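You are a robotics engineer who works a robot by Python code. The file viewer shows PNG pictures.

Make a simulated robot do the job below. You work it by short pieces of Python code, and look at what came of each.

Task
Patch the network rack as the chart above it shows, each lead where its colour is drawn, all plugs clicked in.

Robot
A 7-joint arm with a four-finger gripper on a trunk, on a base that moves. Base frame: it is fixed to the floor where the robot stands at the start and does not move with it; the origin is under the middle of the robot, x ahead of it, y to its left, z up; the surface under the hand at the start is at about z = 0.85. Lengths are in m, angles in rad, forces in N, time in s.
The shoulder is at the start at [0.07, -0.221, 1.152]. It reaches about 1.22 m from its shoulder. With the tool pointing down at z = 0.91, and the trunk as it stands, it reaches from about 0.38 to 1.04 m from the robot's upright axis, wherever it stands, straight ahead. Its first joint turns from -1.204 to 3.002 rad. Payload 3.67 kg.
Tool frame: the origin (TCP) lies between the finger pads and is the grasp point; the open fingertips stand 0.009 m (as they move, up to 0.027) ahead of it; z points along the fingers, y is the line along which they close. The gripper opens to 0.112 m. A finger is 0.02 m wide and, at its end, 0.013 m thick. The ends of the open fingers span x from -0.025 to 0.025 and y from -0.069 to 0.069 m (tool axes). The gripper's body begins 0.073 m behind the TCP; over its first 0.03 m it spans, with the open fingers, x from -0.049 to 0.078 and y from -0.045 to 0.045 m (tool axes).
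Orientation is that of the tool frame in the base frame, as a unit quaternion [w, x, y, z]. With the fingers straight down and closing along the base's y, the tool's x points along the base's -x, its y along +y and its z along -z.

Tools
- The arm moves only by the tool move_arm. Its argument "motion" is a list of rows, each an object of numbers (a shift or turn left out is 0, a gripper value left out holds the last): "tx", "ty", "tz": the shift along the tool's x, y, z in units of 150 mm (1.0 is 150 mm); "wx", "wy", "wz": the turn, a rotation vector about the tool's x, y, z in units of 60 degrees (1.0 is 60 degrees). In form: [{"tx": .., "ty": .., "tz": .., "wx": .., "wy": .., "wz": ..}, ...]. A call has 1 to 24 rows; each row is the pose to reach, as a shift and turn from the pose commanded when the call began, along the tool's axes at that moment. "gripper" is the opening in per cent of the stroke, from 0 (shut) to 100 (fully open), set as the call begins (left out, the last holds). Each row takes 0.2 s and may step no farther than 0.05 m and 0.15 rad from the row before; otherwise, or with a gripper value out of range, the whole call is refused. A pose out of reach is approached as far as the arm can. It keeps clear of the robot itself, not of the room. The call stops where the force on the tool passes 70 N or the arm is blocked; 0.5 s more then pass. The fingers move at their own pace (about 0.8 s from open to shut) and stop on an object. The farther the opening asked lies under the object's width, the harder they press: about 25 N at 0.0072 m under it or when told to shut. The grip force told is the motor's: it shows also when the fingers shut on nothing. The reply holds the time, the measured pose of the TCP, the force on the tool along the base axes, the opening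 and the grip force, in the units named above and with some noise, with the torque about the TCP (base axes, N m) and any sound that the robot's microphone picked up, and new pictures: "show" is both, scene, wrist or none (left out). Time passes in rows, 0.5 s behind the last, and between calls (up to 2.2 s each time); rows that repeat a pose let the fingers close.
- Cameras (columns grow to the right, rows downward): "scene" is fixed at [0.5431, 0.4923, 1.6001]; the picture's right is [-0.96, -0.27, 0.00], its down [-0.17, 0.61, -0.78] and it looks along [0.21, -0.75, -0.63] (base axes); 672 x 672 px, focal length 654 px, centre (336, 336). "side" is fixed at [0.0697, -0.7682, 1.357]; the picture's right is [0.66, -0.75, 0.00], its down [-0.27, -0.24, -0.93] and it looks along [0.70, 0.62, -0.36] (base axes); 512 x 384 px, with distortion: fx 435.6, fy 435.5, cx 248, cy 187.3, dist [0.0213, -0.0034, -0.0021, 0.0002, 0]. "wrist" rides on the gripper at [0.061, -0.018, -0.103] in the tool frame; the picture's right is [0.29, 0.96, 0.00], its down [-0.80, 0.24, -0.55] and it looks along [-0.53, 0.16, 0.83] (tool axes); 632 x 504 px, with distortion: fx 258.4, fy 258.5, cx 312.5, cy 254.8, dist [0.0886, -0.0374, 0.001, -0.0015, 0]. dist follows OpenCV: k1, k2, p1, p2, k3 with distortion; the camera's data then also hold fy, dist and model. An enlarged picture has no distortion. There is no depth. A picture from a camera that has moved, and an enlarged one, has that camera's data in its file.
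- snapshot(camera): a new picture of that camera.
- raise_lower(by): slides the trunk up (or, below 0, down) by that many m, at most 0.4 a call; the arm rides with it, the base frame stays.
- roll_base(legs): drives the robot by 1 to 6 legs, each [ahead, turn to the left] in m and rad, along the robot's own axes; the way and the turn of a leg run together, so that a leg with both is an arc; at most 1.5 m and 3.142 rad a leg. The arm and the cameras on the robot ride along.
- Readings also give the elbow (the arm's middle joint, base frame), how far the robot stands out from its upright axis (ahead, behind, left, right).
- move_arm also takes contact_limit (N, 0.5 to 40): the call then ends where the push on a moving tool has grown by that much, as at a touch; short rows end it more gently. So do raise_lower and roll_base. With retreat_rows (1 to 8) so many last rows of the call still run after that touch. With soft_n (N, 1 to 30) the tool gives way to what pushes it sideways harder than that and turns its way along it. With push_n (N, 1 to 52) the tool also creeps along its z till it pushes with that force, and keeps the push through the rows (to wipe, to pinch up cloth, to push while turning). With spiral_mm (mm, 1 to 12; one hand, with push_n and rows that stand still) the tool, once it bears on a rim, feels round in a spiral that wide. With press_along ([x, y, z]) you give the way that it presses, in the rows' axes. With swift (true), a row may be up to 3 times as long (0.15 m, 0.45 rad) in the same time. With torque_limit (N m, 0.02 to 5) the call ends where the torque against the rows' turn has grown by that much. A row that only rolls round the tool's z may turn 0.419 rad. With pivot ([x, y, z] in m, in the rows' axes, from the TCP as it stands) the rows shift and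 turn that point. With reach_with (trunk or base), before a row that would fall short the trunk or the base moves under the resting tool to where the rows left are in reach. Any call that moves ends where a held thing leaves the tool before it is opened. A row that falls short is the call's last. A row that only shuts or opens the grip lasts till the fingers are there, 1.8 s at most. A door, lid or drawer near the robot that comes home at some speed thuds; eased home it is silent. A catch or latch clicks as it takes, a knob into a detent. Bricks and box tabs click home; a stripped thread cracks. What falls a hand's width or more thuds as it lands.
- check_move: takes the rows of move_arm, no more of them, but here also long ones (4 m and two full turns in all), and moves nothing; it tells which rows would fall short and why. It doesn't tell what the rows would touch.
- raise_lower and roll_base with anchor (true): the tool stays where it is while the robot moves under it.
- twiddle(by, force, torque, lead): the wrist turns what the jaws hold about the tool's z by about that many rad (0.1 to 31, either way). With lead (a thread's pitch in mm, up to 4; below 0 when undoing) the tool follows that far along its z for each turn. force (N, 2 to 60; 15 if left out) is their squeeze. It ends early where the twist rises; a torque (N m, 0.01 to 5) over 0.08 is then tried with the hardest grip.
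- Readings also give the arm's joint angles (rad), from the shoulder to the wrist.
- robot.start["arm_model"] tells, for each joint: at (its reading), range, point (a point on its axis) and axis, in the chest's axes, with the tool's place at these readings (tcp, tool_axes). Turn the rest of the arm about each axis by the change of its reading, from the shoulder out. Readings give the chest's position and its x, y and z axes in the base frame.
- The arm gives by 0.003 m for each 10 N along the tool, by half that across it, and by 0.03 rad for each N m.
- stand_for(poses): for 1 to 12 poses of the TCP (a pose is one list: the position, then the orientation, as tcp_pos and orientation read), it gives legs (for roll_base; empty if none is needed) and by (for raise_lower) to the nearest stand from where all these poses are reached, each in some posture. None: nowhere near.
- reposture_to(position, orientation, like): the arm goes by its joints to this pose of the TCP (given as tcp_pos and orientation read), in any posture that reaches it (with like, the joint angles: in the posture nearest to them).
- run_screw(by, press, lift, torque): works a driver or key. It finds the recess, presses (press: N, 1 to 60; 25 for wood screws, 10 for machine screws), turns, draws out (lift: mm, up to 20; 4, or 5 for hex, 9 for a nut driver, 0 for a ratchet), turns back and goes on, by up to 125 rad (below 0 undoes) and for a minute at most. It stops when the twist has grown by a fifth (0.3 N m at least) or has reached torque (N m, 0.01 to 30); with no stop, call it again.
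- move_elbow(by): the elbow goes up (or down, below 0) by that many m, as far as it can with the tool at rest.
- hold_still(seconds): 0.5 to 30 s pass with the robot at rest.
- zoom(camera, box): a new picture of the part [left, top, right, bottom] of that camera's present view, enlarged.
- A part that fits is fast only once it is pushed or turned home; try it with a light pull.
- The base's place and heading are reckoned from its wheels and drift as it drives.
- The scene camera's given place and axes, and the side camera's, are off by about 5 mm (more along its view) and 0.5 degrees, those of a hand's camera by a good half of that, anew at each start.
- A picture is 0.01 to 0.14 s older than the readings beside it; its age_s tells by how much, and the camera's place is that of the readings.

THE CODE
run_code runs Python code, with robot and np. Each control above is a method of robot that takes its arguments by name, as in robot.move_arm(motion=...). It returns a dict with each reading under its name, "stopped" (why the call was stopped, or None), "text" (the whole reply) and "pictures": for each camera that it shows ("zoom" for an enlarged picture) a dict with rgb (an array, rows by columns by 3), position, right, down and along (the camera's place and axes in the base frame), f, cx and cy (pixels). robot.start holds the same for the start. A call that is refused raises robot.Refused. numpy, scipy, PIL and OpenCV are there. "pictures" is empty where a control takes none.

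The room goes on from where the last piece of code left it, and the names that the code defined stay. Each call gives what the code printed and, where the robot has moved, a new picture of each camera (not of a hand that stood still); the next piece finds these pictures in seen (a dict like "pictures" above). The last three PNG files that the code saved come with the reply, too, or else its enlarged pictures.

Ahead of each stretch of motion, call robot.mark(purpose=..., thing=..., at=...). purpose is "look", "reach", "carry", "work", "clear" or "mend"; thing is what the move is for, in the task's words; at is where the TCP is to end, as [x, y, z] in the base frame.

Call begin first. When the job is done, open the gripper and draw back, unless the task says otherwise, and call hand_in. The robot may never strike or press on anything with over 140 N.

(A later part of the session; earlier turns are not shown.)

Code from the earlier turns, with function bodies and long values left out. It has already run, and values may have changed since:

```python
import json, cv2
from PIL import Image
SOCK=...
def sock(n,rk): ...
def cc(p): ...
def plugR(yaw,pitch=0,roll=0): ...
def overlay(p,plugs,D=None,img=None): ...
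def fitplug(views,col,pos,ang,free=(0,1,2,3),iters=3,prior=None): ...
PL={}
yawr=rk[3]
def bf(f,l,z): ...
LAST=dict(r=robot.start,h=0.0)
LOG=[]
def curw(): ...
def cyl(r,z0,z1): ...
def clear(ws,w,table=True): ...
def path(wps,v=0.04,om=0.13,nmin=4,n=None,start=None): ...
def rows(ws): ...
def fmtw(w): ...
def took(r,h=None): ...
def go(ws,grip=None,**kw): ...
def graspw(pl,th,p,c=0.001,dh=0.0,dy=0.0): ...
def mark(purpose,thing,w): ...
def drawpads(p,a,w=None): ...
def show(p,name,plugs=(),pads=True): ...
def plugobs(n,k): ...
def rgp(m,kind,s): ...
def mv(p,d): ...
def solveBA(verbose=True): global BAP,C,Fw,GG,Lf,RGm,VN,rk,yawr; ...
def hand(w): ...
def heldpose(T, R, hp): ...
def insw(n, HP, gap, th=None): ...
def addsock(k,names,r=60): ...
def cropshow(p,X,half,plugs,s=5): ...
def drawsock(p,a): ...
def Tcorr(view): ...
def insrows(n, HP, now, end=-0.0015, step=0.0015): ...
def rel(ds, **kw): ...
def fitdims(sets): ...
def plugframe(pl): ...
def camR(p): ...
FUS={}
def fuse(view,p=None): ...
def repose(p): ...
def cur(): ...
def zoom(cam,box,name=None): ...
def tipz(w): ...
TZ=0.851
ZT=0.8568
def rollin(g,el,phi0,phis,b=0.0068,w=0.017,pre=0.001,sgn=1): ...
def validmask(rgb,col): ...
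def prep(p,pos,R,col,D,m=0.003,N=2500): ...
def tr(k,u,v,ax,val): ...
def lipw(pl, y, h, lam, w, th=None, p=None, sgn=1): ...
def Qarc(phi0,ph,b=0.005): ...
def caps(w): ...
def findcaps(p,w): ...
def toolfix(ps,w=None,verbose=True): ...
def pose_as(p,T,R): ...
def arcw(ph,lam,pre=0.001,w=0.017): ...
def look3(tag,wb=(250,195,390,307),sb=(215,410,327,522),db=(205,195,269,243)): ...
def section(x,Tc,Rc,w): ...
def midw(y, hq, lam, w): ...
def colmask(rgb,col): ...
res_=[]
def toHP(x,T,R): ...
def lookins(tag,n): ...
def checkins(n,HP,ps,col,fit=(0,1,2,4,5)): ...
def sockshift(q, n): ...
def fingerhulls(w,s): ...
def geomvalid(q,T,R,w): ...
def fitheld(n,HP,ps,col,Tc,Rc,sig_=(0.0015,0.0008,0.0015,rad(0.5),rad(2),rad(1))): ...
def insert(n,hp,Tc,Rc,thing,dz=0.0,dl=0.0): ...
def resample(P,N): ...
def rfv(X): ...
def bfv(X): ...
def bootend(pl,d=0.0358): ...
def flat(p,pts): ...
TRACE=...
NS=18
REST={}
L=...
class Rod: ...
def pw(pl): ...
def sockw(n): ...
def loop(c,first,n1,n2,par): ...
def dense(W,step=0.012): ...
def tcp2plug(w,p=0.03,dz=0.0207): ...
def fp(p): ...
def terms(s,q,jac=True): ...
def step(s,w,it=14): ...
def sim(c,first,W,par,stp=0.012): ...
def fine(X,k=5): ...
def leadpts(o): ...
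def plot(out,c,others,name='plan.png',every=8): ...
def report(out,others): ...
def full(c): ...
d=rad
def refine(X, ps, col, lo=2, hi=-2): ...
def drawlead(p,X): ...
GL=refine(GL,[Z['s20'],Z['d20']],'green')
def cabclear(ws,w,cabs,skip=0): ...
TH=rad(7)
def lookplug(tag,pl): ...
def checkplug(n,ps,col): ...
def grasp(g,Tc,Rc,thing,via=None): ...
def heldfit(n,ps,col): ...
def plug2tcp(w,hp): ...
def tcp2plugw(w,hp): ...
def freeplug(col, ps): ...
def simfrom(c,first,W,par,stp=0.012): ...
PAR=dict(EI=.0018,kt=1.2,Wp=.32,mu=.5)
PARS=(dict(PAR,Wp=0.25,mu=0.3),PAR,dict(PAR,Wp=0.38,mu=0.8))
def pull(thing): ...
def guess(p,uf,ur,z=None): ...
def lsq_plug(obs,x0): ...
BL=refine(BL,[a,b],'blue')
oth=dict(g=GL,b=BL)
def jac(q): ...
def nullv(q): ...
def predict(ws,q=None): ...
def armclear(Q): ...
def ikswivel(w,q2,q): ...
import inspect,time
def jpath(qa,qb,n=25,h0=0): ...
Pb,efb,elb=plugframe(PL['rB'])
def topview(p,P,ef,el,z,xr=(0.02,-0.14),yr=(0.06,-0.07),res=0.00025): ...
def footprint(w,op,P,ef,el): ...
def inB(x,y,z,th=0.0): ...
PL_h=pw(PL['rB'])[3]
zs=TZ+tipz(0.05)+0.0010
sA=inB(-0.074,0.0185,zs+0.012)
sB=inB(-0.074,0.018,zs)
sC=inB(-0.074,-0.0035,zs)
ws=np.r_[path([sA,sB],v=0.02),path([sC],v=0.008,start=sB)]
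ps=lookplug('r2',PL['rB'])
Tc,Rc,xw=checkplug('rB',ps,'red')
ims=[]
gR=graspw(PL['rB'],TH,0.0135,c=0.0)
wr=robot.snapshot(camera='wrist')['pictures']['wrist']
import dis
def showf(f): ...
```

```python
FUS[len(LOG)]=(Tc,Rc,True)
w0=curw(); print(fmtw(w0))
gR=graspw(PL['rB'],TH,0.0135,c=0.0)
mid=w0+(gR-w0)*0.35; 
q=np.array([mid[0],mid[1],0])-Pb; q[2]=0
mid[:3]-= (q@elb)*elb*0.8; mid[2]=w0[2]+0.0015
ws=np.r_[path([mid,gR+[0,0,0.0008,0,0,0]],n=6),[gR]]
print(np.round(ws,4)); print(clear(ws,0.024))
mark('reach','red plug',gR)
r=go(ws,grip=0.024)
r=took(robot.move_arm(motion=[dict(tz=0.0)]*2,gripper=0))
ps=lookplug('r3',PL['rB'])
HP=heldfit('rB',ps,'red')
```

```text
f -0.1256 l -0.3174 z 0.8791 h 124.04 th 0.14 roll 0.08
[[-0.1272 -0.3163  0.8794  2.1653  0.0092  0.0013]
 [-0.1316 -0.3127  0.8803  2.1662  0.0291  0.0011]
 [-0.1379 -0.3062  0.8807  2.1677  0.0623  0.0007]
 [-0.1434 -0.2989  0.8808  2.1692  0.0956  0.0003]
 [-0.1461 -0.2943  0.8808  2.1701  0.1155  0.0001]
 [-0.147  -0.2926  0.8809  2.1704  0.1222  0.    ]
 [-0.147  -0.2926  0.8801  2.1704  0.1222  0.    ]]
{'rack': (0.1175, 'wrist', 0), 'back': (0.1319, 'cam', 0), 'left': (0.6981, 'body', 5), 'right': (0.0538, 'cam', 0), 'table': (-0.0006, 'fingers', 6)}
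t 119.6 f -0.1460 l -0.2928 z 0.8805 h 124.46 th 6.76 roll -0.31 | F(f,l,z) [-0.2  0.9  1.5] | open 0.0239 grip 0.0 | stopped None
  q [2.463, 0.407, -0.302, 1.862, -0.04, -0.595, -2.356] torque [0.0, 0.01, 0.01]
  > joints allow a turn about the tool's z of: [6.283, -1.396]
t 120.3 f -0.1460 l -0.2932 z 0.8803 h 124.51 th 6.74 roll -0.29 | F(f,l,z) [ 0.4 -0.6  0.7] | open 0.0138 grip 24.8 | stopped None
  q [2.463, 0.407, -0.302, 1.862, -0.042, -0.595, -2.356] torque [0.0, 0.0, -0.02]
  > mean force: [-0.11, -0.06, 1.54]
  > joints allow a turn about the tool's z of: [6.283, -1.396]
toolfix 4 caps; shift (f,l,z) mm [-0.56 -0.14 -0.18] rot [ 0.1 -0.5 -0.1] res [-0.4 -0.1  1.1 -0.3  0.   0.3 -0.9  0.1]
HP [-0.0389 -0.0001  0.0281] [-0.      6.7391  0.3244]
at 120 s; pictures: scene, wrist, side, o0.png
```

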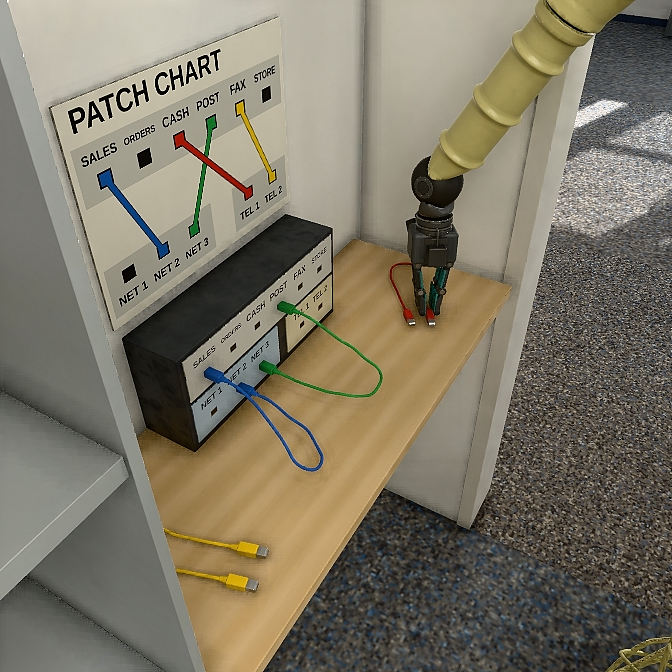

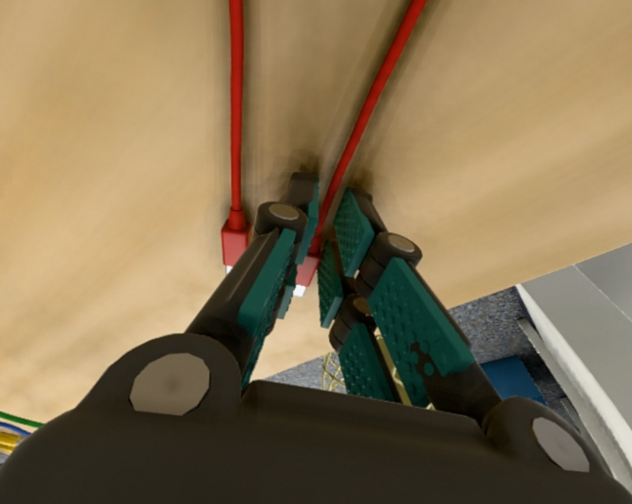

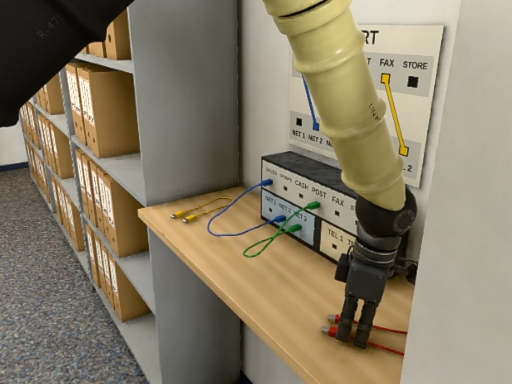

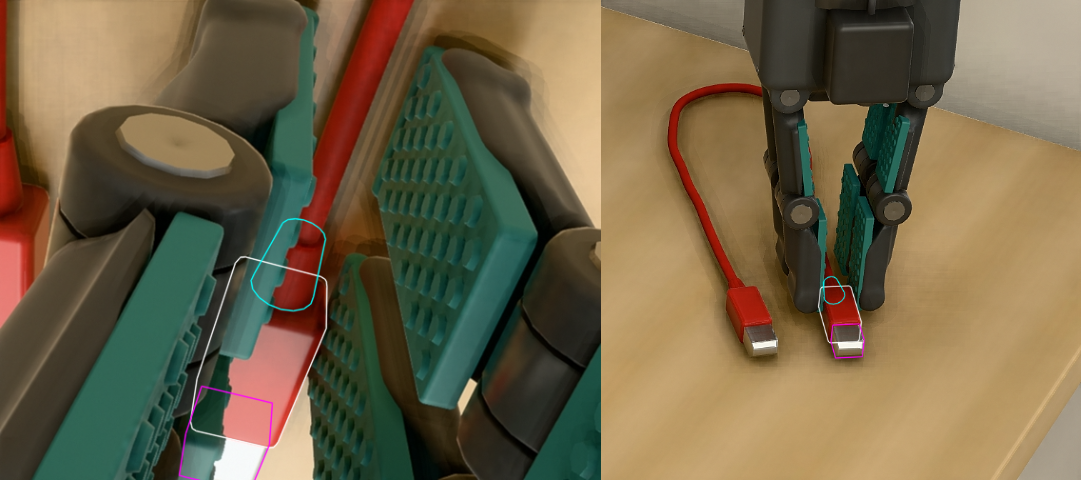

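```python
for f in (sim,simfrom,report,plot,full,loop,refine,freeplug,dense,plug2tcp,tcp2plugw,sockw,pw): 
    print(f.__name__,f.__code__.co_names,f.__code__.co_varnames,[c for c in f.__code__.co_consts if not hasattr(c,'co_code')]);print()
for k in ['RL','RR','RA','NL','NR','GL','BL','QL','QK']:
    v=globals()[k]; print(k,type(v),np.shape(v))
print({k:np.shape(v) for k,v in TRACE.items()},{k:np.shape(v) for k,v in REST.items()},NS,L)
print(PAR,PARS)
print([m for m in dir(Rod) if not m.startswith('__')])
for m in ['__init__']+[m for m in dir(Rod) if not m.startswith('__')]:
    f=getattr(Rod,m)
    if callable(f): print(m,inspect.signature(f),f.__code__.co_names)
```

```text
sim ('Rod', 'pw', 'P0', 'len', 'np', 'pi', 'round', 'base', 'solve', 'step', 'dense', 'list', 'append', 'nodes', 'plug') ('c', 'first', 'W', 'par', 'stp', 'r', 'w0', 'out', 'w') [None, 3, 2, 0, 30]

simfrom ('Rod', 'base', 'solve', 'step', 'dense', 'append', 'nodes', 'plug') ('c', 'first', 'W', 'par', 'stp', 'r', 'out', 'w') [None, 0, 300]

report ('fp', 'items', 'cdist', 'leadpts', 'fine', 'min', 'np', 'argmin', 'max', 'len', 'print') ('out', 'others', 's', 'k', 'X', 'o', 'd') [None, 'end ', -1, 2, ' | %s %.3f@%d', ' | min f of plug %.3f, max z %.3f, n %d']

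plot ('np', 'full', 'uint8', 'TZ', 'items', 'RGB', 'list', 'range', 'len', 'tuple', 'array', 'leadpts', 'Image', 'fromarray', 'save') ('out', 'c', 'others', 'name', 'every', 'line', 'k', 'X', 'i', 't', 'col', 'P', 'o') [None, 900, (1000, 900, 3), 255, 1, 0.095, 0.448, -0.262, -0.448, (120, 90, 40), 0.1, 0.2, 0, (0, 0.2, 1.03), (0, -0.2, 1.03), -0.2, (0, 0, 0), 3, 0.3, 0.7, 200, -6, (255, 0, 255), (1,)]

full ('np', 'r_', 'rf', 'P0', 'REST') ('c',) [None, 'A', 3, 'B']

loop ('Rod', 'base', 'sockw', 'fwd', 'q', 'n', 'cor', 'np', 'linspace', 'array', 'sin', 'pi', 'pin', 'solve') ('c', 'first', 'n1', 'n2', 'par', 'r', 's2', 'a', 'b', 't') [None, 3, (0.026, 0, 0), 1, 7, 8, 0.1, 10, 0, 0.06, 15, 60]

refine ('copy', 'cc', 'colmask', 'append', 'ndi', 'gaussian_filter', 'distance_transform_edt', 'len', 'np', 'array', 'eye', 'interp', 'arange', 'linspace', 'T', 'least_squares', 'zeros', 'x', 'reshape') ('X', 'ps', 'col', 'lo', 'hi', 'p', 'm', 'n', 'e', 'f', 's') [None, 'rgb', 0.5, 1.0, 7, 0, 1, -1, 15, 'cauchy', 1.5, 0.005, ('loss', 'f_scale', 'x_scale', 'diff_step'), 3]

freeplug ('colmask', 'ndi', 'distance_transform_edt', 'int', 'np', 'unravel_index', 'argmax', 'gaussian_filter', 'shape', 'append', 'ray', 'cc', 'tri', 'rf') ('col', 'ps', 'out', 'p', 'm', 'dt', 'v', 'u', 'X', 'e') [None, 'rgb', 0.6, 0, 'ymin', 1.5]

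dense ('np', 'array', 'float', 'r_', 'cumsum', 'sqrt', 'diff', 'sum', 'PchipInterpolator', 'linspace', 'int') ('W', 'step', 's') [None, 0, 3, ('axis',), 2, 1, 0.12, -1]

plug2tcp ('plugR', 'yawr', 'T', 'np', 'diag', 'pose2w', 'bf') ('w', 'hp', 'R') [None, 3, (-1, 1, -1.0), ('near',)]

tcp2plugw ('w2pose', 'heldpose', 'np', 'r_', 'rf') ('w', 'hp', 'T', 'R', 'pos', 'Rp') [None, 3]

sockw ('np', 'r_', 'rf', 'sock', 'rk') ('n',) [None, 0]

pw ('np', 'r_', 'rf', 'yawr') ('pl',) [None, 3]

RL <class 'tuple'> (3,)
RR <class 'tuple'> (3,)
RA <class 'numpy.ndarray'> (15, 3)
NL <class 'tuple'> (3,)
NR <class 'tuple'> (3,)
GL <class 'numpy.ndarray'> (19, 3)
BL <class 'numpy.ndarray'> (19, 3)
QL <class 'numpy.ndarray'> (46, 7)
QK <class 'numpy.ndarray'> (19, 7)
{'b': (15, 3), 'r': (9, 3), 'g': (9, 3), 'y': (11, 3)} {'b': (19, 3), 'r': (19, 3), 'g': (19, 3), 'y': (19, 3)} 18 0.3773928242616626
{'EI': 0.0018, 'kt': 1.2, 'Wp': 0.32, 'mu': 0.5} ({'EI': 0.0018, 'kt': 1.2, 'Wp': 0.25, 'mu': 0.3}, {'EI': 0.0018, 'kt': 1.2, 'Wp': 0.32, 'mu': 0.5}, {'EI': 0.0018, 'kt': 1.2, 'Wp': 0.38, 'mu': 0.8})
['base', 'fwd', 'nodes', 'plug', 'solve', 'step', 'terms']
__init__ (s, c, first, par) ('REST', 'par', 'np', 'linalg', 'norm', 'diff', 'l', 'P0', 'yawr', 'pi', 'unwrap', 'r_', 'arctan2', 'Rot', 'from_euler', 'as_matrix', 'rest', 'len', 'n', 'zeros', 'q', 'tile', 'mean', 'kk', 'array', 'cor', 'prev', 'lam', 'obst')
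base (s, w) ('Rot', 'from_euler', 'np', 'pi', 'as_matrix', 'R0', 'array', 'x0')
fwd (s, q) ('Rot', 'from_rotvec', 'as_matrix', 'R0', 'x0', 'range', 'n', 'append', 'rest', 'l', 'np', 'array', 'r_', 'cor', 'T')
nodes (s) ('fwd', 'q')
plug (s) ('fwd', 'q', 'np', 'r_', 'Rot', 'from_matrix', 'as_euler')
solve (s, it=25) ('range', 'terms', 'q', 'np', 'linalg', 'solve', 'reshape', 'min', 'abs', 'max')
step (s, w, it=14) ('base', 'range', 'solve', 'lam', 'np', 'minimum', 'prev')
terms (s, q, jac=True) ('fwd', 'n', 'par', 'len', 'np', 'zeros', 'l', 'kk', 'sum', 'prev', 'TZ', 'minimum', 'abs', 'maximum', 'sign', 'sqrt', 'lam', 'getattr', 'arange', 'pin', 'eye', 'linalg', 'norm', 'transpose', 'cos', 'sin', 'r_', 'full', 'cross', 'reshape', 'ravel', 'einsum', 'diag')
at 120 s; pictures: none, as the robot has not moved
```

```python
dis.dis(simfrom); dis.dis(full)
```

```text
5           RESUME                   0

  6           LOAD_GLOBAL              1 (Rod + NULL)
              LOAD_FAST_LOAD_FAST      1 (c, first)
              LOAD_FAST                3 (par)
              CALL                     3
              STORE_FAST_LOAD_FAST    85 (r, r)
              LOAD_ATTR                3 (base + NULL|self)
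              LOAD_FAST                2 (W)
              LOAD_CONST               1 (0)
              BINARY_SUBSCR
              CALL                     1
              POP_TOP
              LOAD_FAST                5 (r)
              LOAD_ATTR                5 (solve + NULL|self)
              LOAD_CONST               2 (300)
              CALL                     1
              POP_TOP
              LOAD_FAST                5 (r)
              LOAD_ATTR                7 (step + NULL|self)
              LOAD_FAST                2 (W)
              LOAD_CONST               1 (0)
              BINARY_SUBSCR
              CALL                     1
              POP_TOP
              BUILD_LIST               0
              STORE_FAST               6 (out)

  7           LOAD_GLOBAL              9 (dense + NULL)
              LOAD_FAST_LOAD_FAST     36 (W, stp)
              CALL                     2
              GET_ITER
      L1:     FOR_ITER                67 (to L2)
              STORE_FAST               7 (w)

  8           LOAD_FAST                5 (r)
              LOAD_ATTR                7 (step + NULL|self)
              LOAD_FAST                7 (w)
              CALL                     1
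              POP_TOP
              LOAD_FAST                6 (out)
              LOAD_ATTR               11 (append + NULL|self)
              LOAD_FAST_LOAD_FAST    117 (w, r)
              LOAD_ATTR               13 (nodes + NULL|self)
              CALL                     0
              LOAD_FAST                5 (r)
              LOAD_ATTR               15 (plug + NULL|self)
              CALL                     0
              BUILD_TUPLE              3
              CALL                     1
              POP_TOP
              JUMP_BACKWARD           69 (to L1)

  7   L2:     END_FOR
              POP_TOP

  9           LOAD_FAST_LOAD_FAST     86 (r, out)
              BUILD_TUPLE              2
              RETURN_VALUE
 25           RESUME                   0
              LOAD_GLOBAL              0 (np)
              LOAD_ATTR                2 (r_)
              LOAD_GLOBAL              5 (rf + NULL)
              LOAD_GLOBAL              6 (P0)
              LOAD_FAST                0 (c)
              LOAD_CONST               1 ('A')
              BINARY_OP                0 (+)
              BINARY_SUBSCR
              LOAD_CONST               0 (None)
              LOAD_CONST               2 (3)
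              BINARY_SLICE
              CALL                     1
              BUILD_LIST               1
              LOAD_GLOBAL              8 (REST)
              LOAD_FAST                0 (c)
              BINARY_SUBSCR
              LOAD_GLOBAL              5 (rf + NULL)
              LOAD_GLOBAL              6 (P0)
              LOAD_FAST                0 (c)
              LOAD_CONST               3 ('B')
              BINARY_OP                0 (+)
              BINARY_SUBSCR
              LOAD_CONST               0 (None)
              LOAD_CONST               2 (3)
              BINARY_SLICE
              CALL                     1
              BUILD_LIST               1
              BUILD_TUPLE              3
              BINARY_SUBSCR
              RETURN_VALUE
at 120 s; pictures: none, as the robot has not moved
```

```python
print(list(sock.keys()) if isinstance(sock,dict) else sock)
wp0=tcp2plugw(curw(),HP); print(wp0)
S=sockw('TEL1') if 'TEL1' in sock else None
print(S)
oth=dict(g=GL,b=BL)
def endw(S,gap=0.021): return [S[0]-gap,S[1],S[2],0]
cand={
 'a':[wp0[:4],[-0.16,-0.24,0.885,d(112)],[-0.11,-0.19,0.96,d(55)],[-0.06,-0.14,0.96,d(10)],[-0.035,-0.095,0.90,0],endw(S),endw(S,0.0)],
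 'b':[wp0[:4],[-0.165,-0.245,0.885,d(115)],[-0.13,-0.19,0.93,d(65)],[-0.07,-0.125,0.925,d(15)],[-0.035,-0.095,0.90,0],endw(S),endw(S,0.0)],
 'c':[wp0[:4],[-0.165,-0.245,0.885,d(115)],[-0.14,-0.20,0.90,d(70)],[-0.08,-0.13,0.90,d(20)],[-0.04,-0.095,0.896,0],endw(S),endw(S,0.0)],
}
res_={}
for k,W in cand.items():
    for par in PARS:
        r_,out=simfrom('r','B',np.array(W,float),par)
        print(k,par['mu'],end=' '); report(out,oth)
        res_[k,par['mu']]=out
plot(res_['b',0.5],'r',oth,'plan.png',every=5)
```

```text
<function sock at 0x7f16e51ddf80>
[-0.1702 -0.2587  0.8568  2.173 ]
Traceback (most recent call last):
  File "code104", line 3, in <module>
    S=sockw('TEL1') if 'TEL1' in sock else None
                       ^^^^^^^^^^^^^^
TypeError: argument of type 'function' is not iterable
at 120 s; pictures: none, as the robot has not moved
```

```python
print(SOCK if not hasattr(SOCK,'shape') else SOCK.shape)
S=sockw('TEL1'); print(S)
oth=dict(g=GL,b=BL)
def endw(S,gap=0.021): return [S[0]-gap,S[1],S[2],0]
cand={
 'a':[wp0[:4],[-0.16,-0.24,0.885,d(112)],[-0.11,-0.19,0.96,d(55)],[-0.06,-0.14,0.96,d(10)],[-0.035,-0.095,0.90,0],endw(S),endw(S,0.0)],
 'b':[wp0[:4],[-0.165,-0.245,0.885,d(115)],[-0.13,-0.19,0.93,d(65)],[-0.07,-0.125,0.925,d(15)],[-0.035,-0.095,0.90,0],endw(S),endw(S,0.0)],
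 'c':[wp0[:4],[-0.165,-0.245,0.885,d(115)],[-0.14,-0.20,0.90,d(70)],[-0.08,-0.13,0.90,d(20)],[-0.04,-0.095,0.896,0],endw(S),endw(S,0.0)],
}
res_={}
for k,W in cand.items():
    for par in PARS:
        r_,out=simfrom('r','B',np.array(W,float),par)
        print(k,par['mu'],end=' '); report(out,oth)
        res_[k,par['mu']]=out
plot(res_['b',0.5],'r',oth,'plan.png',every=5)
```

```text
{'SALES': (0, 1), 'ORDERS': (1, 1), 'CASH': (2, 1), 'POST': (3, 1), 'FAX': (4, 1), 'STORE': (5, 1), 'NET1': (0, 0), 'NET2': (1, 0), 'NET3': (2, 0), 'TEL1': (4, 0), 'TEL2': (5, 0)}
[-0.     -0.09    0.8955  0.    ]
a 0.3 end f -0.031 l -0.185 z 0.857 h -24 pitch -0 roll 1 | g 0.051@37 | b 0.168@37 | min f of plug -0.127, max z 0.859, n 38
a 0.5 end f -0.064 l -0.199 z 0.857 h -38 pitch -0 roll 1 | g 0.043@37 | b 0.151@37 | min f of plug -0.127, max z 0.859, n 38
a 0.8 end f -0.110 l -0.216 z 0.857 h -53 pitch -0 roll 1 | g 0.035@30 | b 0.138@37 | min f of plug -0.127, max z 0.859, n 38
b 0.3 end f -0.043 l -0.197 z 0.857 h -31 pitch -0 roll 1 | g 0.050@34 | b 0.164@34 | min f of plug -0.127, max z 0.858, n 35
b 0.5 end f -0.063 l -0.214 z 0.857 h -38 pitch -0 roll 1 | g 0.049@34 | b 0.162@34 | min f of plug -0.127, max z 0.858, n 35
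b 0.8 end f -0.087 l -0.224 z 0.857 h -45 pitch -0 roll 1 | g 0.045@34 | b 0.157@34 | min f of plug -0.127, max z 0.858, n 35
c 0.3 end f -0.054 l -0.210 z 0.857 h -37 pitch -0 roll 1 | g 0.050@33 | b 0.164@33 | min f of plug -0.127, max z 0.857, n 34
c 0.5 end f -0.067 l -0.222 z 0.857 h -41 pitch -0 roll 1 | g 0.050@33 | b 0.164@33 | min f of plug -0.127, max z 0.857, n 34
c 0.8 end f -0.080 l -0.230 z 0.857 h -42 pitch -0 roll 1 | g 0.050@33 | b 0.165@33 | min f of plug -0.127, max z 0.857, n 34
at 120 s; pictures: plan.png
```

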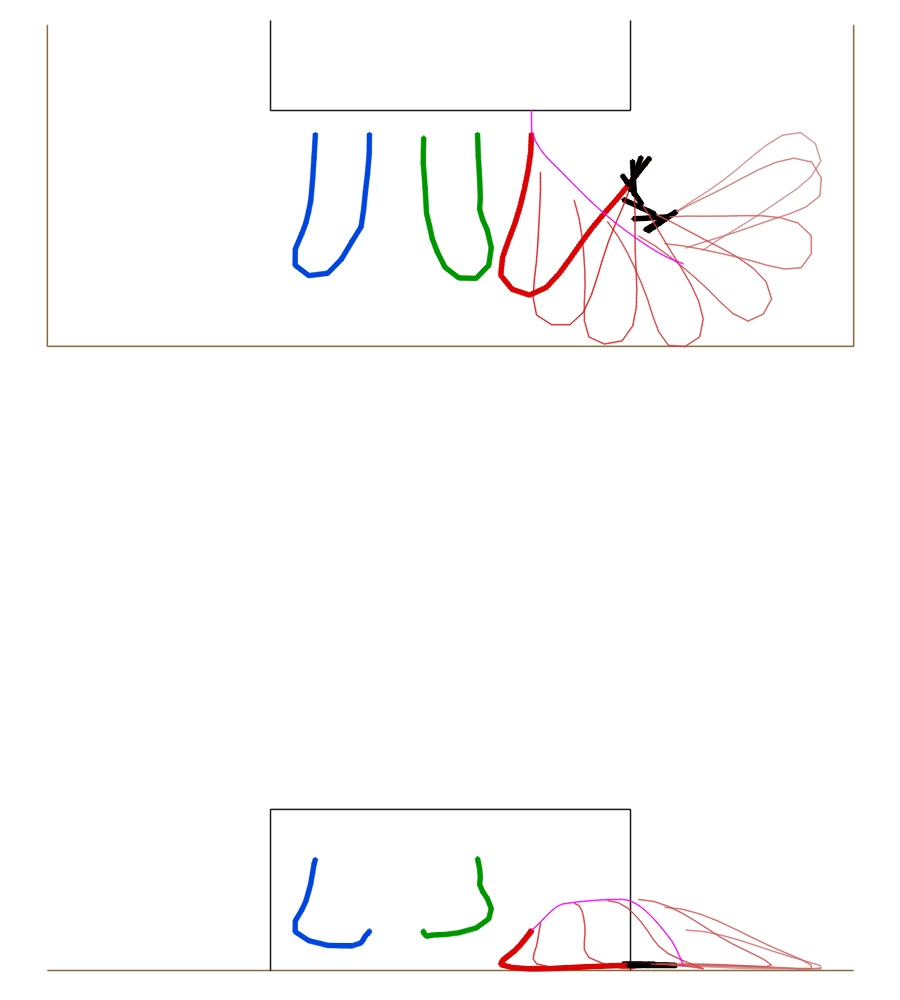

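```python
Wc=[[-0.165,-0.245,0.885,d(115)],[-0.138,-0.198,0.905,d(70)],[-0.08,-0.13,0.905,d(20)],[-0.042,-0.095,0.897,d(1)]]
print(fmtw(plug2tcp(np.array(Wc[0]),HP)))
wins=insw('TEL1',HP,0.021)
tw=[plug2tcp(np.array(w_),HP) for w_ in Wc]+[wins]
ws=path(tw,v=0.03,om=0.12)
print(len(ws)); print(np.round(ws,3))
print(clear(ws,0.014)); print(cabclear(ws,0.014,dict(g=GL,b=BL))); Qp=predict(ws); print(armclear(Qp)); print(np.round(Qp[-1],2))
wfin=insw('TEL1',HP,0.0)
print(clear(np.array([wfin]),0.024),cabclear(np.array([wfin]),0.024,dict(g=GL,b=BL)))
print(robot.check_move(motion=rows(ws))['text'])
```

```text
f -0.1475 l -0.2831 z 0.9083 h 115.00 th 6.74 roll -0.32
22
[[-0.147 -0.292  0.884  2.153  0.118 -0.006]
 [-0.147 -0.288  0.897  2.094  0.118 -0.006]
 [-0.148 -0.282  0.909  1.995  0.118 -0.006]
 [-0.148 -0.276  0.915  1.876  0.118 -0.006]
 [-0.149 -0.269  0.919  1.757  0.118 -0.006]
 [-0.15  -0.263  0.923  1.638  0.118 -0.006]
 [-0.151 -0.256  0.925  1.519  0.118 -0.006]
 [-0.152 -0.249  0.927  1.401  0.118 -0.006]
 [-0.152 -0.242  0.928  1.282  0.118 -0.006]
 [-0.152 -0.233  0.928  1.163  0.118 -0.006]
 [-0.151 -0.222  0.928  1.044  0.118 -0.006]
 [-0.148 -0.211  0.928  0.925  0.118 -0.006]
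 [-0.144 -0.199  0.928  0.807  0.118 -0.006]
 [-0.138 -0.185  0.928  0.688  0.118 -0.006]
 [-0.132 -0.171  0.928  0.569  0.118 -0.006]
 [-0.126 -0.157  0.928  0.45   0.118 -0.006]
 [-0.118 -0.142  0.928  0.331  0.118 -0.006]
 [-0.111 -0.126  0.927  0.212  0.118 -0.006]
 [-0.1   -0.109  0.923  0.094  0.118 -0.006]
 [-0.082 -0.095  0.92   0.014  0.118 -0.006]
 [-0.068 -0.091  0.919  0.002  0.118 -0.006]
 [-0.063 -0.09   0.919  0.     0.118 -0.006]]
{'rack': (0.0241, 'box', 21), 'back': (0.1171, 'box', 21), 'left': (0.4762, 'wrist', 21), 'right': (0.0652, 'cam', 0), 'table': (0.0042, 'fingers', 0)}
{'g': (0.023, 'body', 21), 'b': (0.156, 'fingers', 21)}
{'left': (0.33, 21), 'right': (0.07, 0)}
[ 2.28 -0.29 -0.49  1.77  0.89 -0.7  -0.55]
{'rack': (0.0031, 'box', 0), 'back': (0.0961, 'box', 0), 'left': (0.4762, 'wrist', 0), 'right': (0.3012, 'wrist', 0), 'table': (0.038, 'fingers', 0)} {'g': (0.021, 'body', 0), 'b': (0.15, 'fingers', 0)}
every row is in reach
at 120 s; pictures: scene, wrist, side
```

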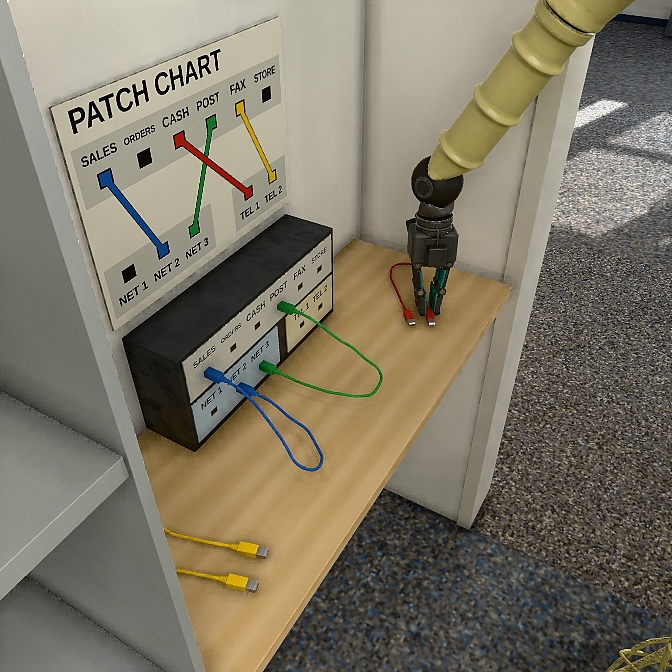

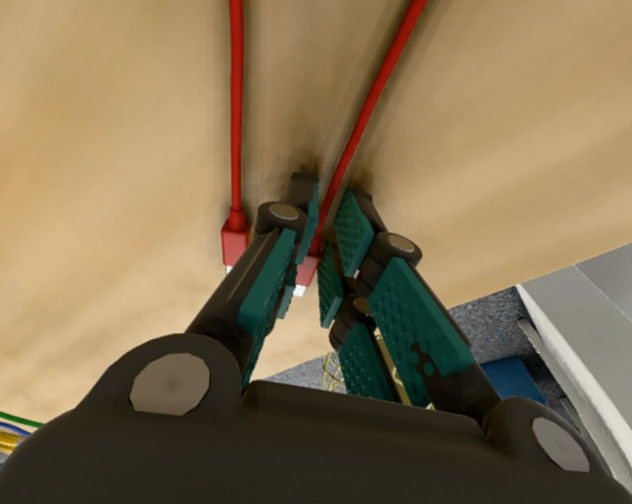

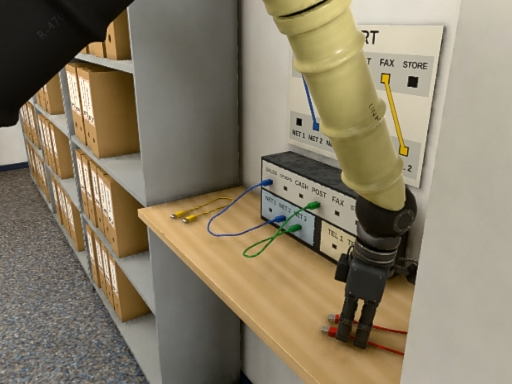

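```python
mark('carry','red plug to TEL 1',wins)
r=go(ws)
ps=lookins('r4','TEL1')
Tc,Rc=toolfix(ps[1:])
hp,Tc2,Rc2=fitheld('TEL1',HP,ps,'red',Tc,Rc)
```

```text
t 125.2 f -0.0636 l -0.0890 z 0.9191 h 0.06 th 6.41 roll -0.23 | F(f,l,z) [-0.4 -0.3  0.3] | open 0.0138 grip 24.7 | stopped None
  q [2.325, -0.204, -0.386, 1.773, 0.712, -0.625, -0.428] torque [0.0, -0.01, -0.03]
  > joints allow a turn about the tool's z of: [0.698, -4.014]
toolfix 1 caps; shift (f,l,z) mm [-0.12  0.08 -0.04] rot [-0. -0. -0.] res [ 0. -0.]
wrist socket shift mm [0.79 0.18] score 35.1; scene socket shift mm [-0.01  0.03] score 61.7; side socket shift mm [0.   0.06] score 56.5; 
HP [-0.0395  0.      0.0288] [0.3285 6.644  0.1049] | nose tip from socket mm [-8.3  0.3 -0.7] angles [ 0.4  0.2 -0.2]
at 125 s; pictures: scene, wrist, side, o0.png
```

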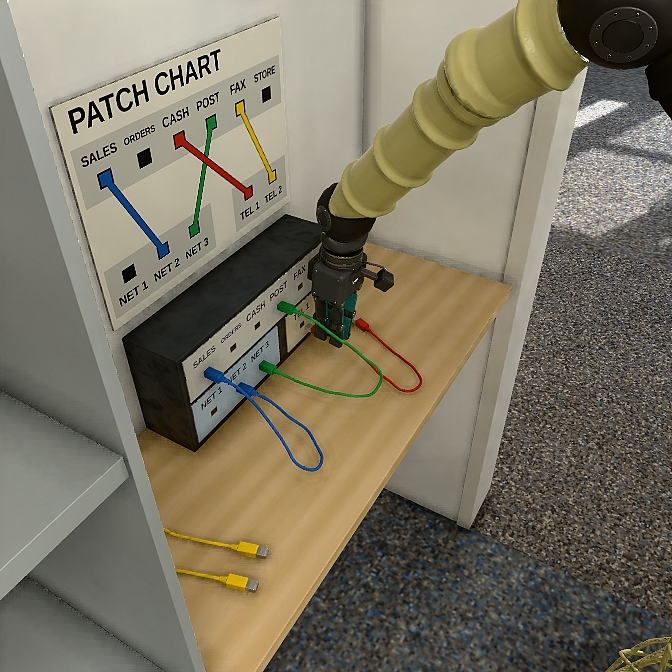

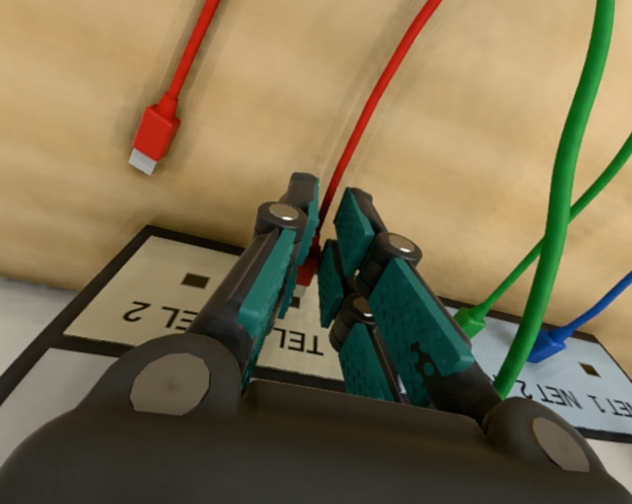

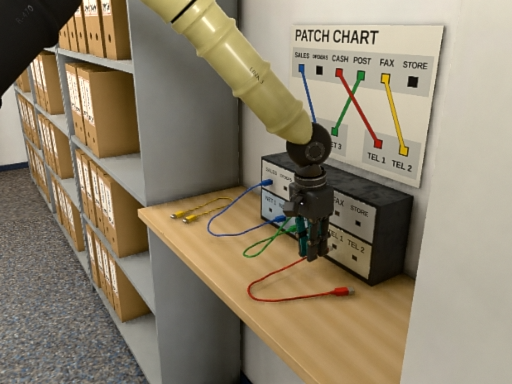

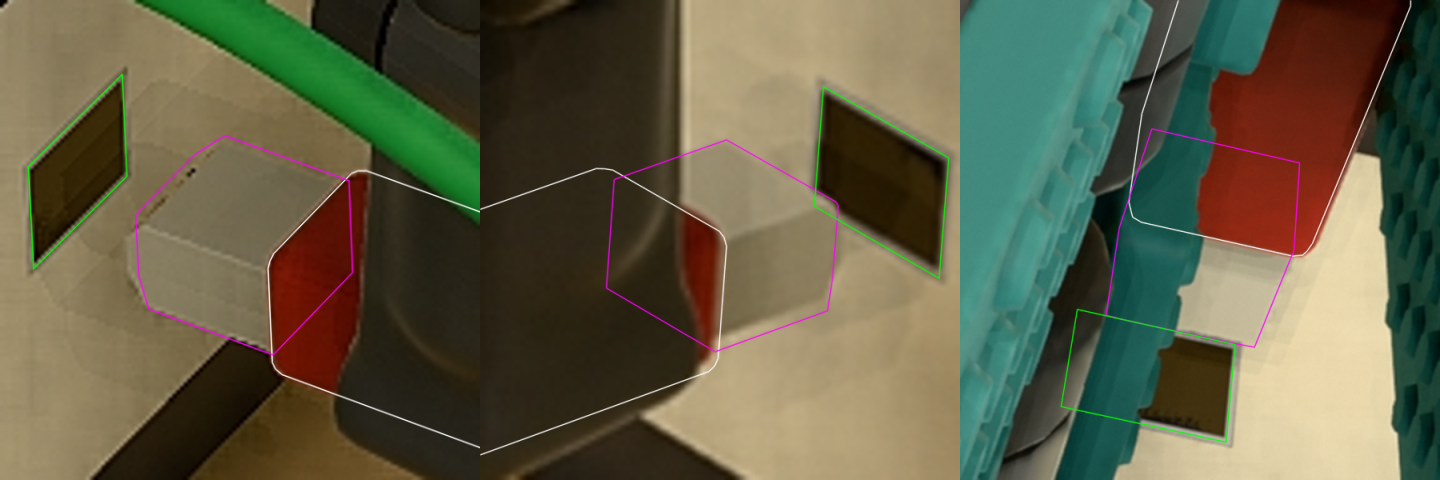

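```python
ok=insert('TEL1',hp,Tc2,Rc2,'red plug',dz=0.0003)
print(ok)
print(LAST['r']['text'])
```

```text
t 127.0 f -0.0493 l -0.0895 z 0.9181 h -0.50 th 6.54 roll 0.05 | F(f,l,z) [-3.   0.4 -2.7] | open 0.0138 grip 24.6 | stopped None
  q [2.307, -0.197, -0.394, 1.737, 0.707, -0.641, -0.41] torque [0.04, 0.13, 0.01]
  > joints allow a turn about the tool's z of: [0.873, -4.014]
t 128.7 f -0.0422 l -0.0896 z 0.9186 h -0.44 th 6.09 roll 0.00 | F(f,l,z) [-14.2   0.4   0.1] | open 0.0138 grip 24.8 | stopped None
  q [2.292, -0.194, -0.403, 1.705, 0.696, -0.665, -0.396] torque [0.09, 0.32, -0.05]
  > joints allow a turn about the tool's z of: [1.047, -3.84]
  > heard: snap
True
time: 128.7
tcp_pos: [0.7971, -0.3322, 0.9178]
orientation: [0.052, 0.137, 0.989, -0.007]
ft_force: [-13.6, 4.2, 0.1]
wrist_torque: [0.09, 0.32, -0.05]
opening: 0.0138
grasp_force: 24.8
joint angles: [2.292, -0.194, -0.403, 1.705, 0.696, -0.665, -0.396]
elbow: [0.4807, -0.1367, 1.4669]
joints allow a turn about the tool's z of: [1.047, -3.84]
trunk travel left (down, up): [-0.6, 0.24]
robot x, y, heading: [0.0005, -0.0002, 0.0]
stands out: [0.845, 0.28, 0.3, 0.394]
chest position: [-0.002, 0.0008, 1.1516]
chest axes: [[1.0, -0.0001, 0.0008], [0.0001, 1.0, 0.0], [-0.0008, 0.0, 1.0]]
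heard: snap
at 129 s; pictures: scene, wrist, side
```

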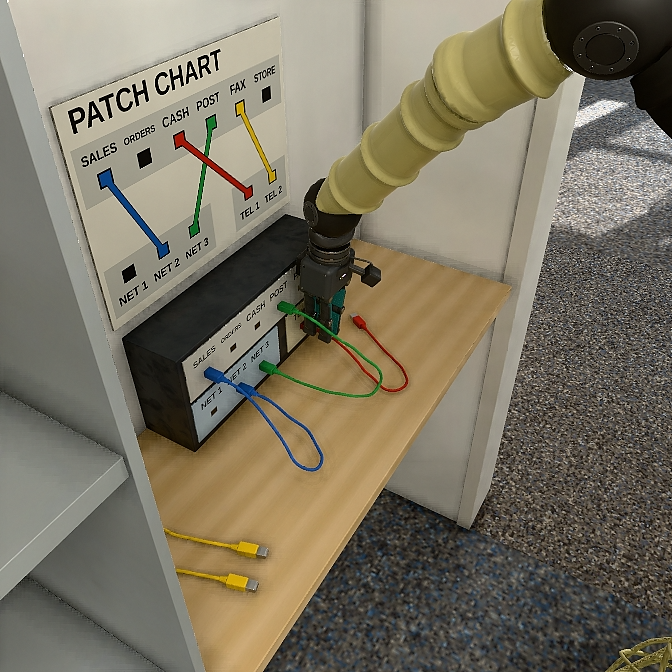

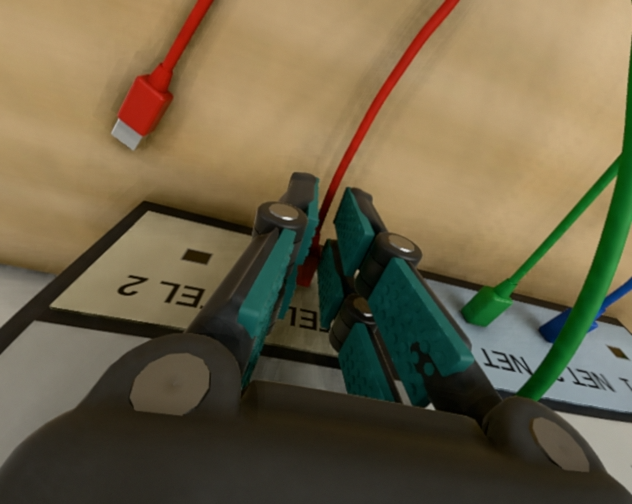

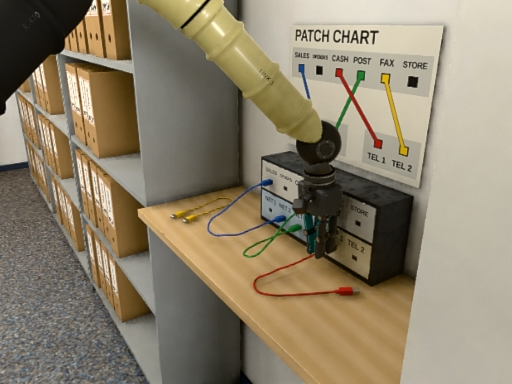

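```python
pull('red plug')
Xf=bf(-0.06,-0.215,ZT)
pl0=np.r_[Xf,yawr+d(-36),0,0]
ps=lookplug('r5',pl0)
print(freeplug('red',ps[1:]))
```

```text
t 129.6 f -0.0418 l -0.0888 z 0.9182 h -0.37 th 6.64 roll -0.13 | F(f,l,z) [ 1.6  1.3 -2.3] | open 0.0138 grip 25.0 | stopped None
  q [2.299, -0.195, -0.398, 1.716, 0.698, -0.649, -0.401] torque [0.04, 0.08, 0.02]
  > joints allow a turn about the tool's z of: [0.873, -4.014]
pull 1.6 N, hand moved 0.4 mm
Traceback (most recent call last):
  File "code109", line 5, in <module>
    print(freeplug('red',ps[1:]))
          ~~~~~~~~^^^^^^^^^^^^^^
  File "code74", line 7, in freeplug
    dt[:int(p['ymin'])]=0;v,u=np.unravel_index(np.argmax(ndi.gaussian_filter(dt,1.5)),dt.shape);out.append(ray(cc(p),u,v))
            ~^^^^^^^^
KeyError: 'ymin'
at 130 s; pictures: scene, wrist, side, 278_zoom.png, 279_zoom.png, 280_zoom.png
```

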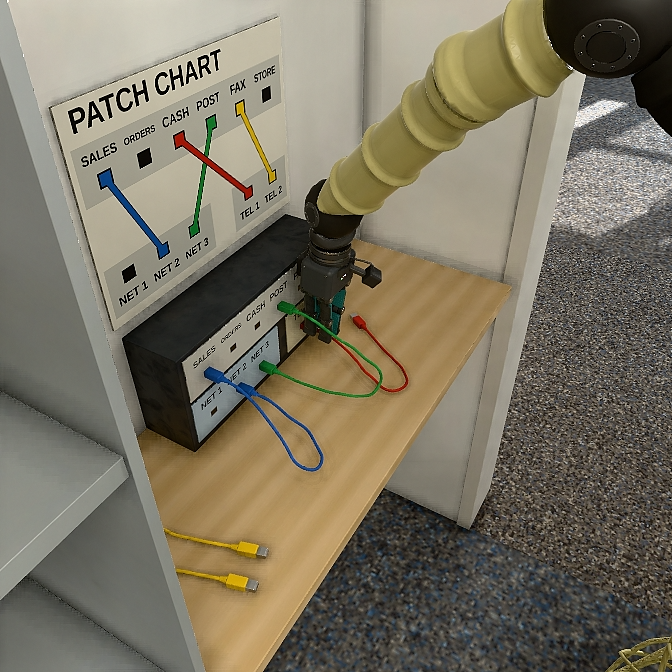

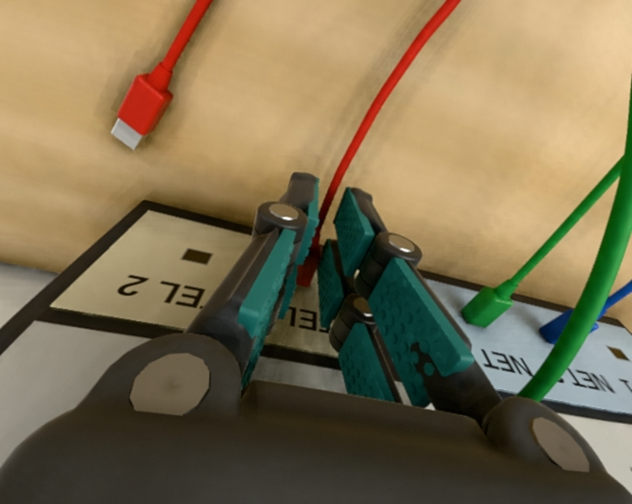

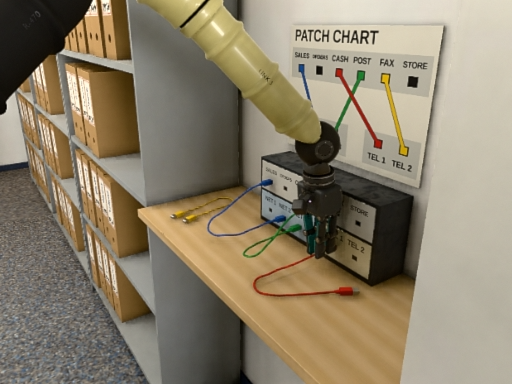

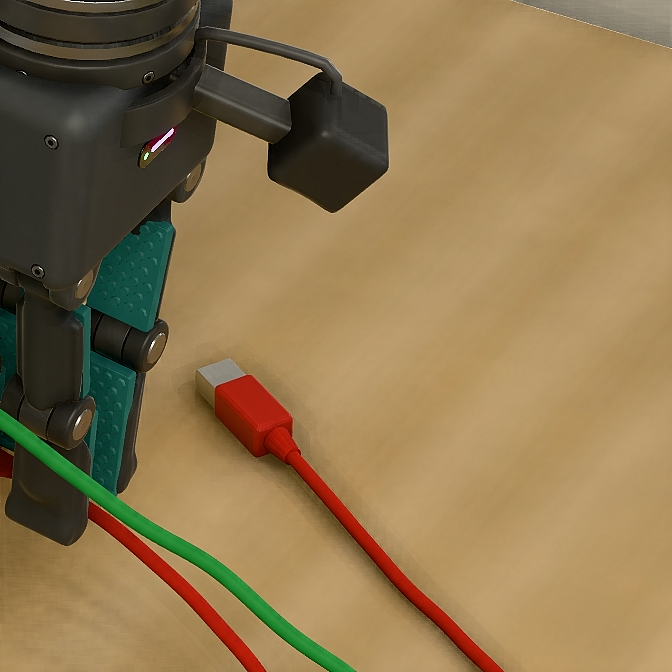

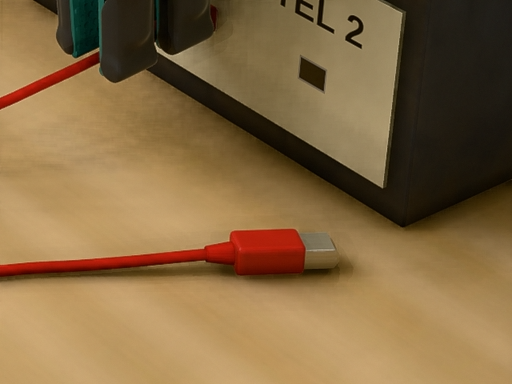

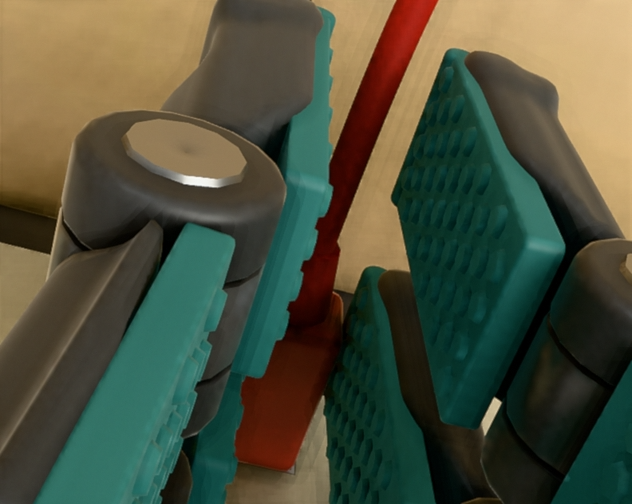

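```python
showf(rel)
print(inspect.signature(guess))
g0=guess(cc(ps[1]),(232,392),(276,430)); print(g0)
```

```text
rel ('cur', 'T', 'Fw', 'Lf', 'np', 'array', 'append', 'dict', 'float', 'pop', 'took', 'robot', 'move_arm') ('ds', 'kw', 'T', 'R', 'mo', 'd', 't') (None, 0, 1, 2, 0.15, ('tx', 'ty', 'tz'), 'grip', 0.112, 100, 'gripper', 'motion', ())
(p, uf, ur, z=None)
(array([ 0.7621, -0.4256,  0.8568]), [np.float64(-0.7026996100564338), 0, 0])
at 130 s; pictures: none, as the robot has not moved
```

```python
w_=curw()
mark('work','light pull on red plug',w_+[-0.0016,0,0,0,0,0])
r=rel([[-0.0008,0,0],[-0.0016,0,0],[-0.0016,0,0]])
vs=[cc(ps[1]),cc(ps[2])]
x,e=fitplug(vs,'red',g0[0],g0[1],free=(0,1,3))
print(x,e,pw(x))
x2,e2=fitplug(vs,'red',x[:3],x[3:],free=(0,1,2,3,5))
print(x2,e2,pw(x2))
PL['rA']=x
Image.fromarray(np.hstack([cv2.resize(overlay(v,x[:3],plugR(*x[3:])),(int(480*v['rgb'].shape[1]/v['rgb'].shape[0]),480)) for v in vs])).save('o0.png')
```

```text
t 130.3 f -0.0424 l -0.0885 z 0.9180 h -0.49 th 6.92 roll -0.16 | F(f,l,z) [ 6.9  0.1 -2.5] | open 0.0138 grip 24.9 | stopped None
  q [2.3, -0.195, -0.396, 1.721, 0.702, -0.641, -0.403] torque [0.0, -0.05, 0.0]
  > joints allow a turn about the tool's z of: [0.873, -4.014]
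[ 0.7636 -0.4316  0.8568 -0.7921  0.      0.    ] 0.07045926388782776 [-0.0479 -0.1947  0.8568 -0.5232]
[ 0.7638 -0.4316  0.8566 -0.7923  0.      0.0297] 0.06494230769669242 [-0.0478 -0.1947  0.8566 -0.5234]
Traceback (most recent call last):
  File "code111", line 10, in <module>
    Image.fromarray(np.hstack([cv2.resize(overlay(v,x[:3],plugR(*x[3:])),(int(480*v['rgb'].shape[1]/v['rgb'].shape[0]),480)) for v in vs])).save('o0.png')
                                          ~~~~~~~^^^^^^^^^^^^^^^^^^^^^^^
  File "code10", line 45, in overlay
    D=D or DIM
      ^^^^^^^^
ValueError: The truth value of an array with more than one element is ambiguous. Use a.any() or a.all()
at 130 s; pictures: scene, wrist, side
```

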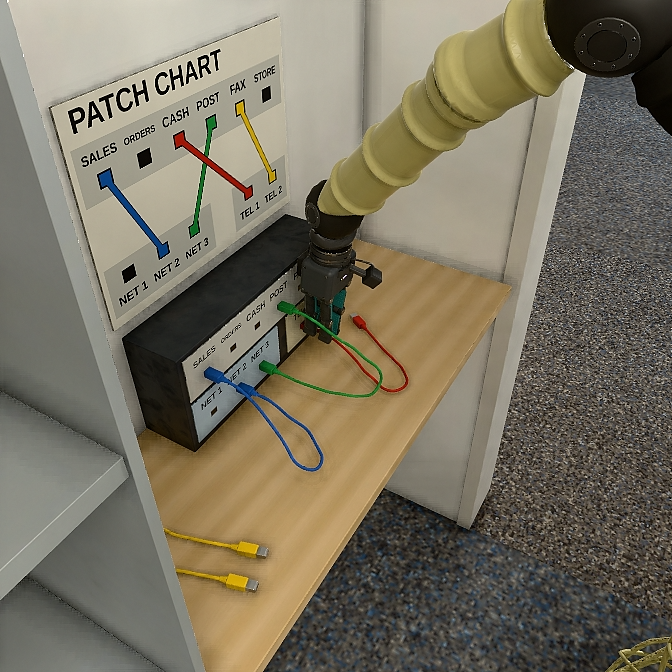

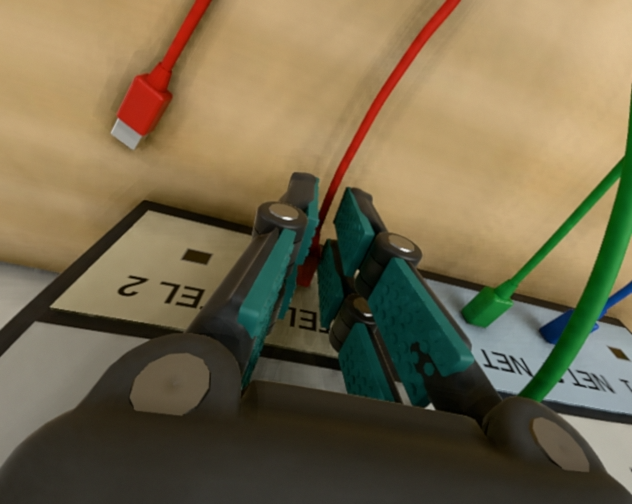

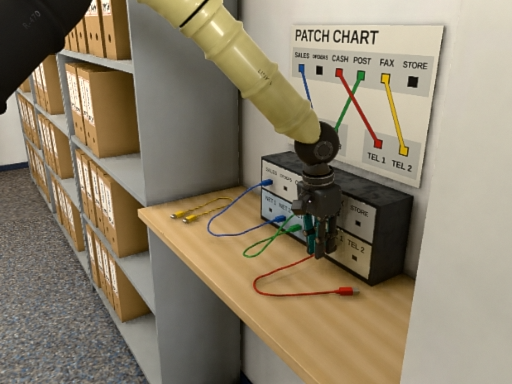

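```python
g=graspw(PL['rA'],0.0,0.0065,c=0.0012); hov=g+[0,0,0.027,0,0,0]
print(fmtw(g)); print(clear(np.array([g,hov]),0.024))
w0=curw()
mid=np.array([-0.070,-0.135,0.935,d(-12),d(3.5),0])
ws=np.r_[[w0],path([w0+[-0.005,0,0.02,0,0,0],mid,hov],v=0.03)]
print(np.round(ws,4))
for i in range(len(ws)): print(clear(ws[i:i+1],0.024)['rack'],end=' ')
print(cabclear(ws,0.024,dict(g=GL,b=BL))); Qp=predict(ws); print(armclear(Qp),np.round(Qp[-1],2))
```

```text
f -0.0752 l -0.1790 z 0.8784 h -29.97 th 0.00 roll 0.00
{'rack': (0.0252, 'box', 0), 'back': (0.1082, 'wrist', 1), 'left': (0.567, 'wrist', 0), 'right': (0.211, 'wrist', 1), 'table': (0.0005, 'fingers', 0)}
[[-0.0424 -0.0885  0.918  -0.0086  0.1208 -0.0028]
 [-0.0433 -0.0885  0.9229 -0.0086  0.1208 -0.0028]
 [-0.0466 -0.0885  0.9374 -0.0086  0.1208 -0.0028]
 [-0.0606 -0.1077  0.9371 -0.0851  0.0965 -0.0013]
 [-0.0699 -0.1344  0.9351 -0.2064  0.0618 -0.    ]
 [-0.0732 -0.1552  0.9274 -0.3324  0.0337  0.    ]
 [-0.0748 -0.1695  0.916  -0.4382  0.0138  0.    ]
 [-0.0751 -0.1768  0.9081 -0.5019  0.0033  0.    ]
 [-0.0752 -0.179   0.9054 -0.5232  0.      0.    ]]
(0.0037, 'box', 0) (0.0046, 'box', 0) (0.008, 'box', 0) (0.0188, 'box', 0) (0.024, 'box', 0) (0.0247, 'box', 0) (0.0251, 'box', 0) (0.0252, 'box', 0) (0.0252, 'box', 0) {'g': (0.02, 'body', 0), 'b': (0.149, 'fingers', 0)}
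{'left': (0.365, 0), 'right': (0.221, 8)} [ 2.25 -0.17 -0.55  1.75  0.78 -0.78 -0.08]
at 130 s; pictures: none, as the robot has not moved
```

```python
mark('reach','second red plug',hov)
r=go(ws,grip=0.024)
ps=lookplug('r6',PL['rA'])
Tc,Rc,xw=checkplug('rA',ps,'red')
```

```text
t 133.6 f -0.0780 l -0.1818 z 0.9065 h -29.91 th 0.12 roll -0.00 | F(f,l,z) [-1.2  0.6 -0.4] | open 0.0238 grip 0.1 | stopped None
  q [2.255, -0.161, -0.545, 1.758, 0.773, -0.771, -0.075] torque [0.02, 0.0, 0.02]
  > joints allow a turn about the tool's z of: [3.316, -4.363]
toolfix 2 caps; shift (f,l,z) mm [ 0.29  0.31 -0.29] rot [ 0.1 -0.1 -0.1] res [-0.1  0.3  0.2 -0.4]
wrist view puts the plug at [-0.048  -0.1948  0.8568] -29.47976575264324 room cameras [-0.0479 -0.1947  0.8568] -29.97492659389226
at 134 s; pictures: scene, wrist, side, o0.png, o1.png, o2.png
```

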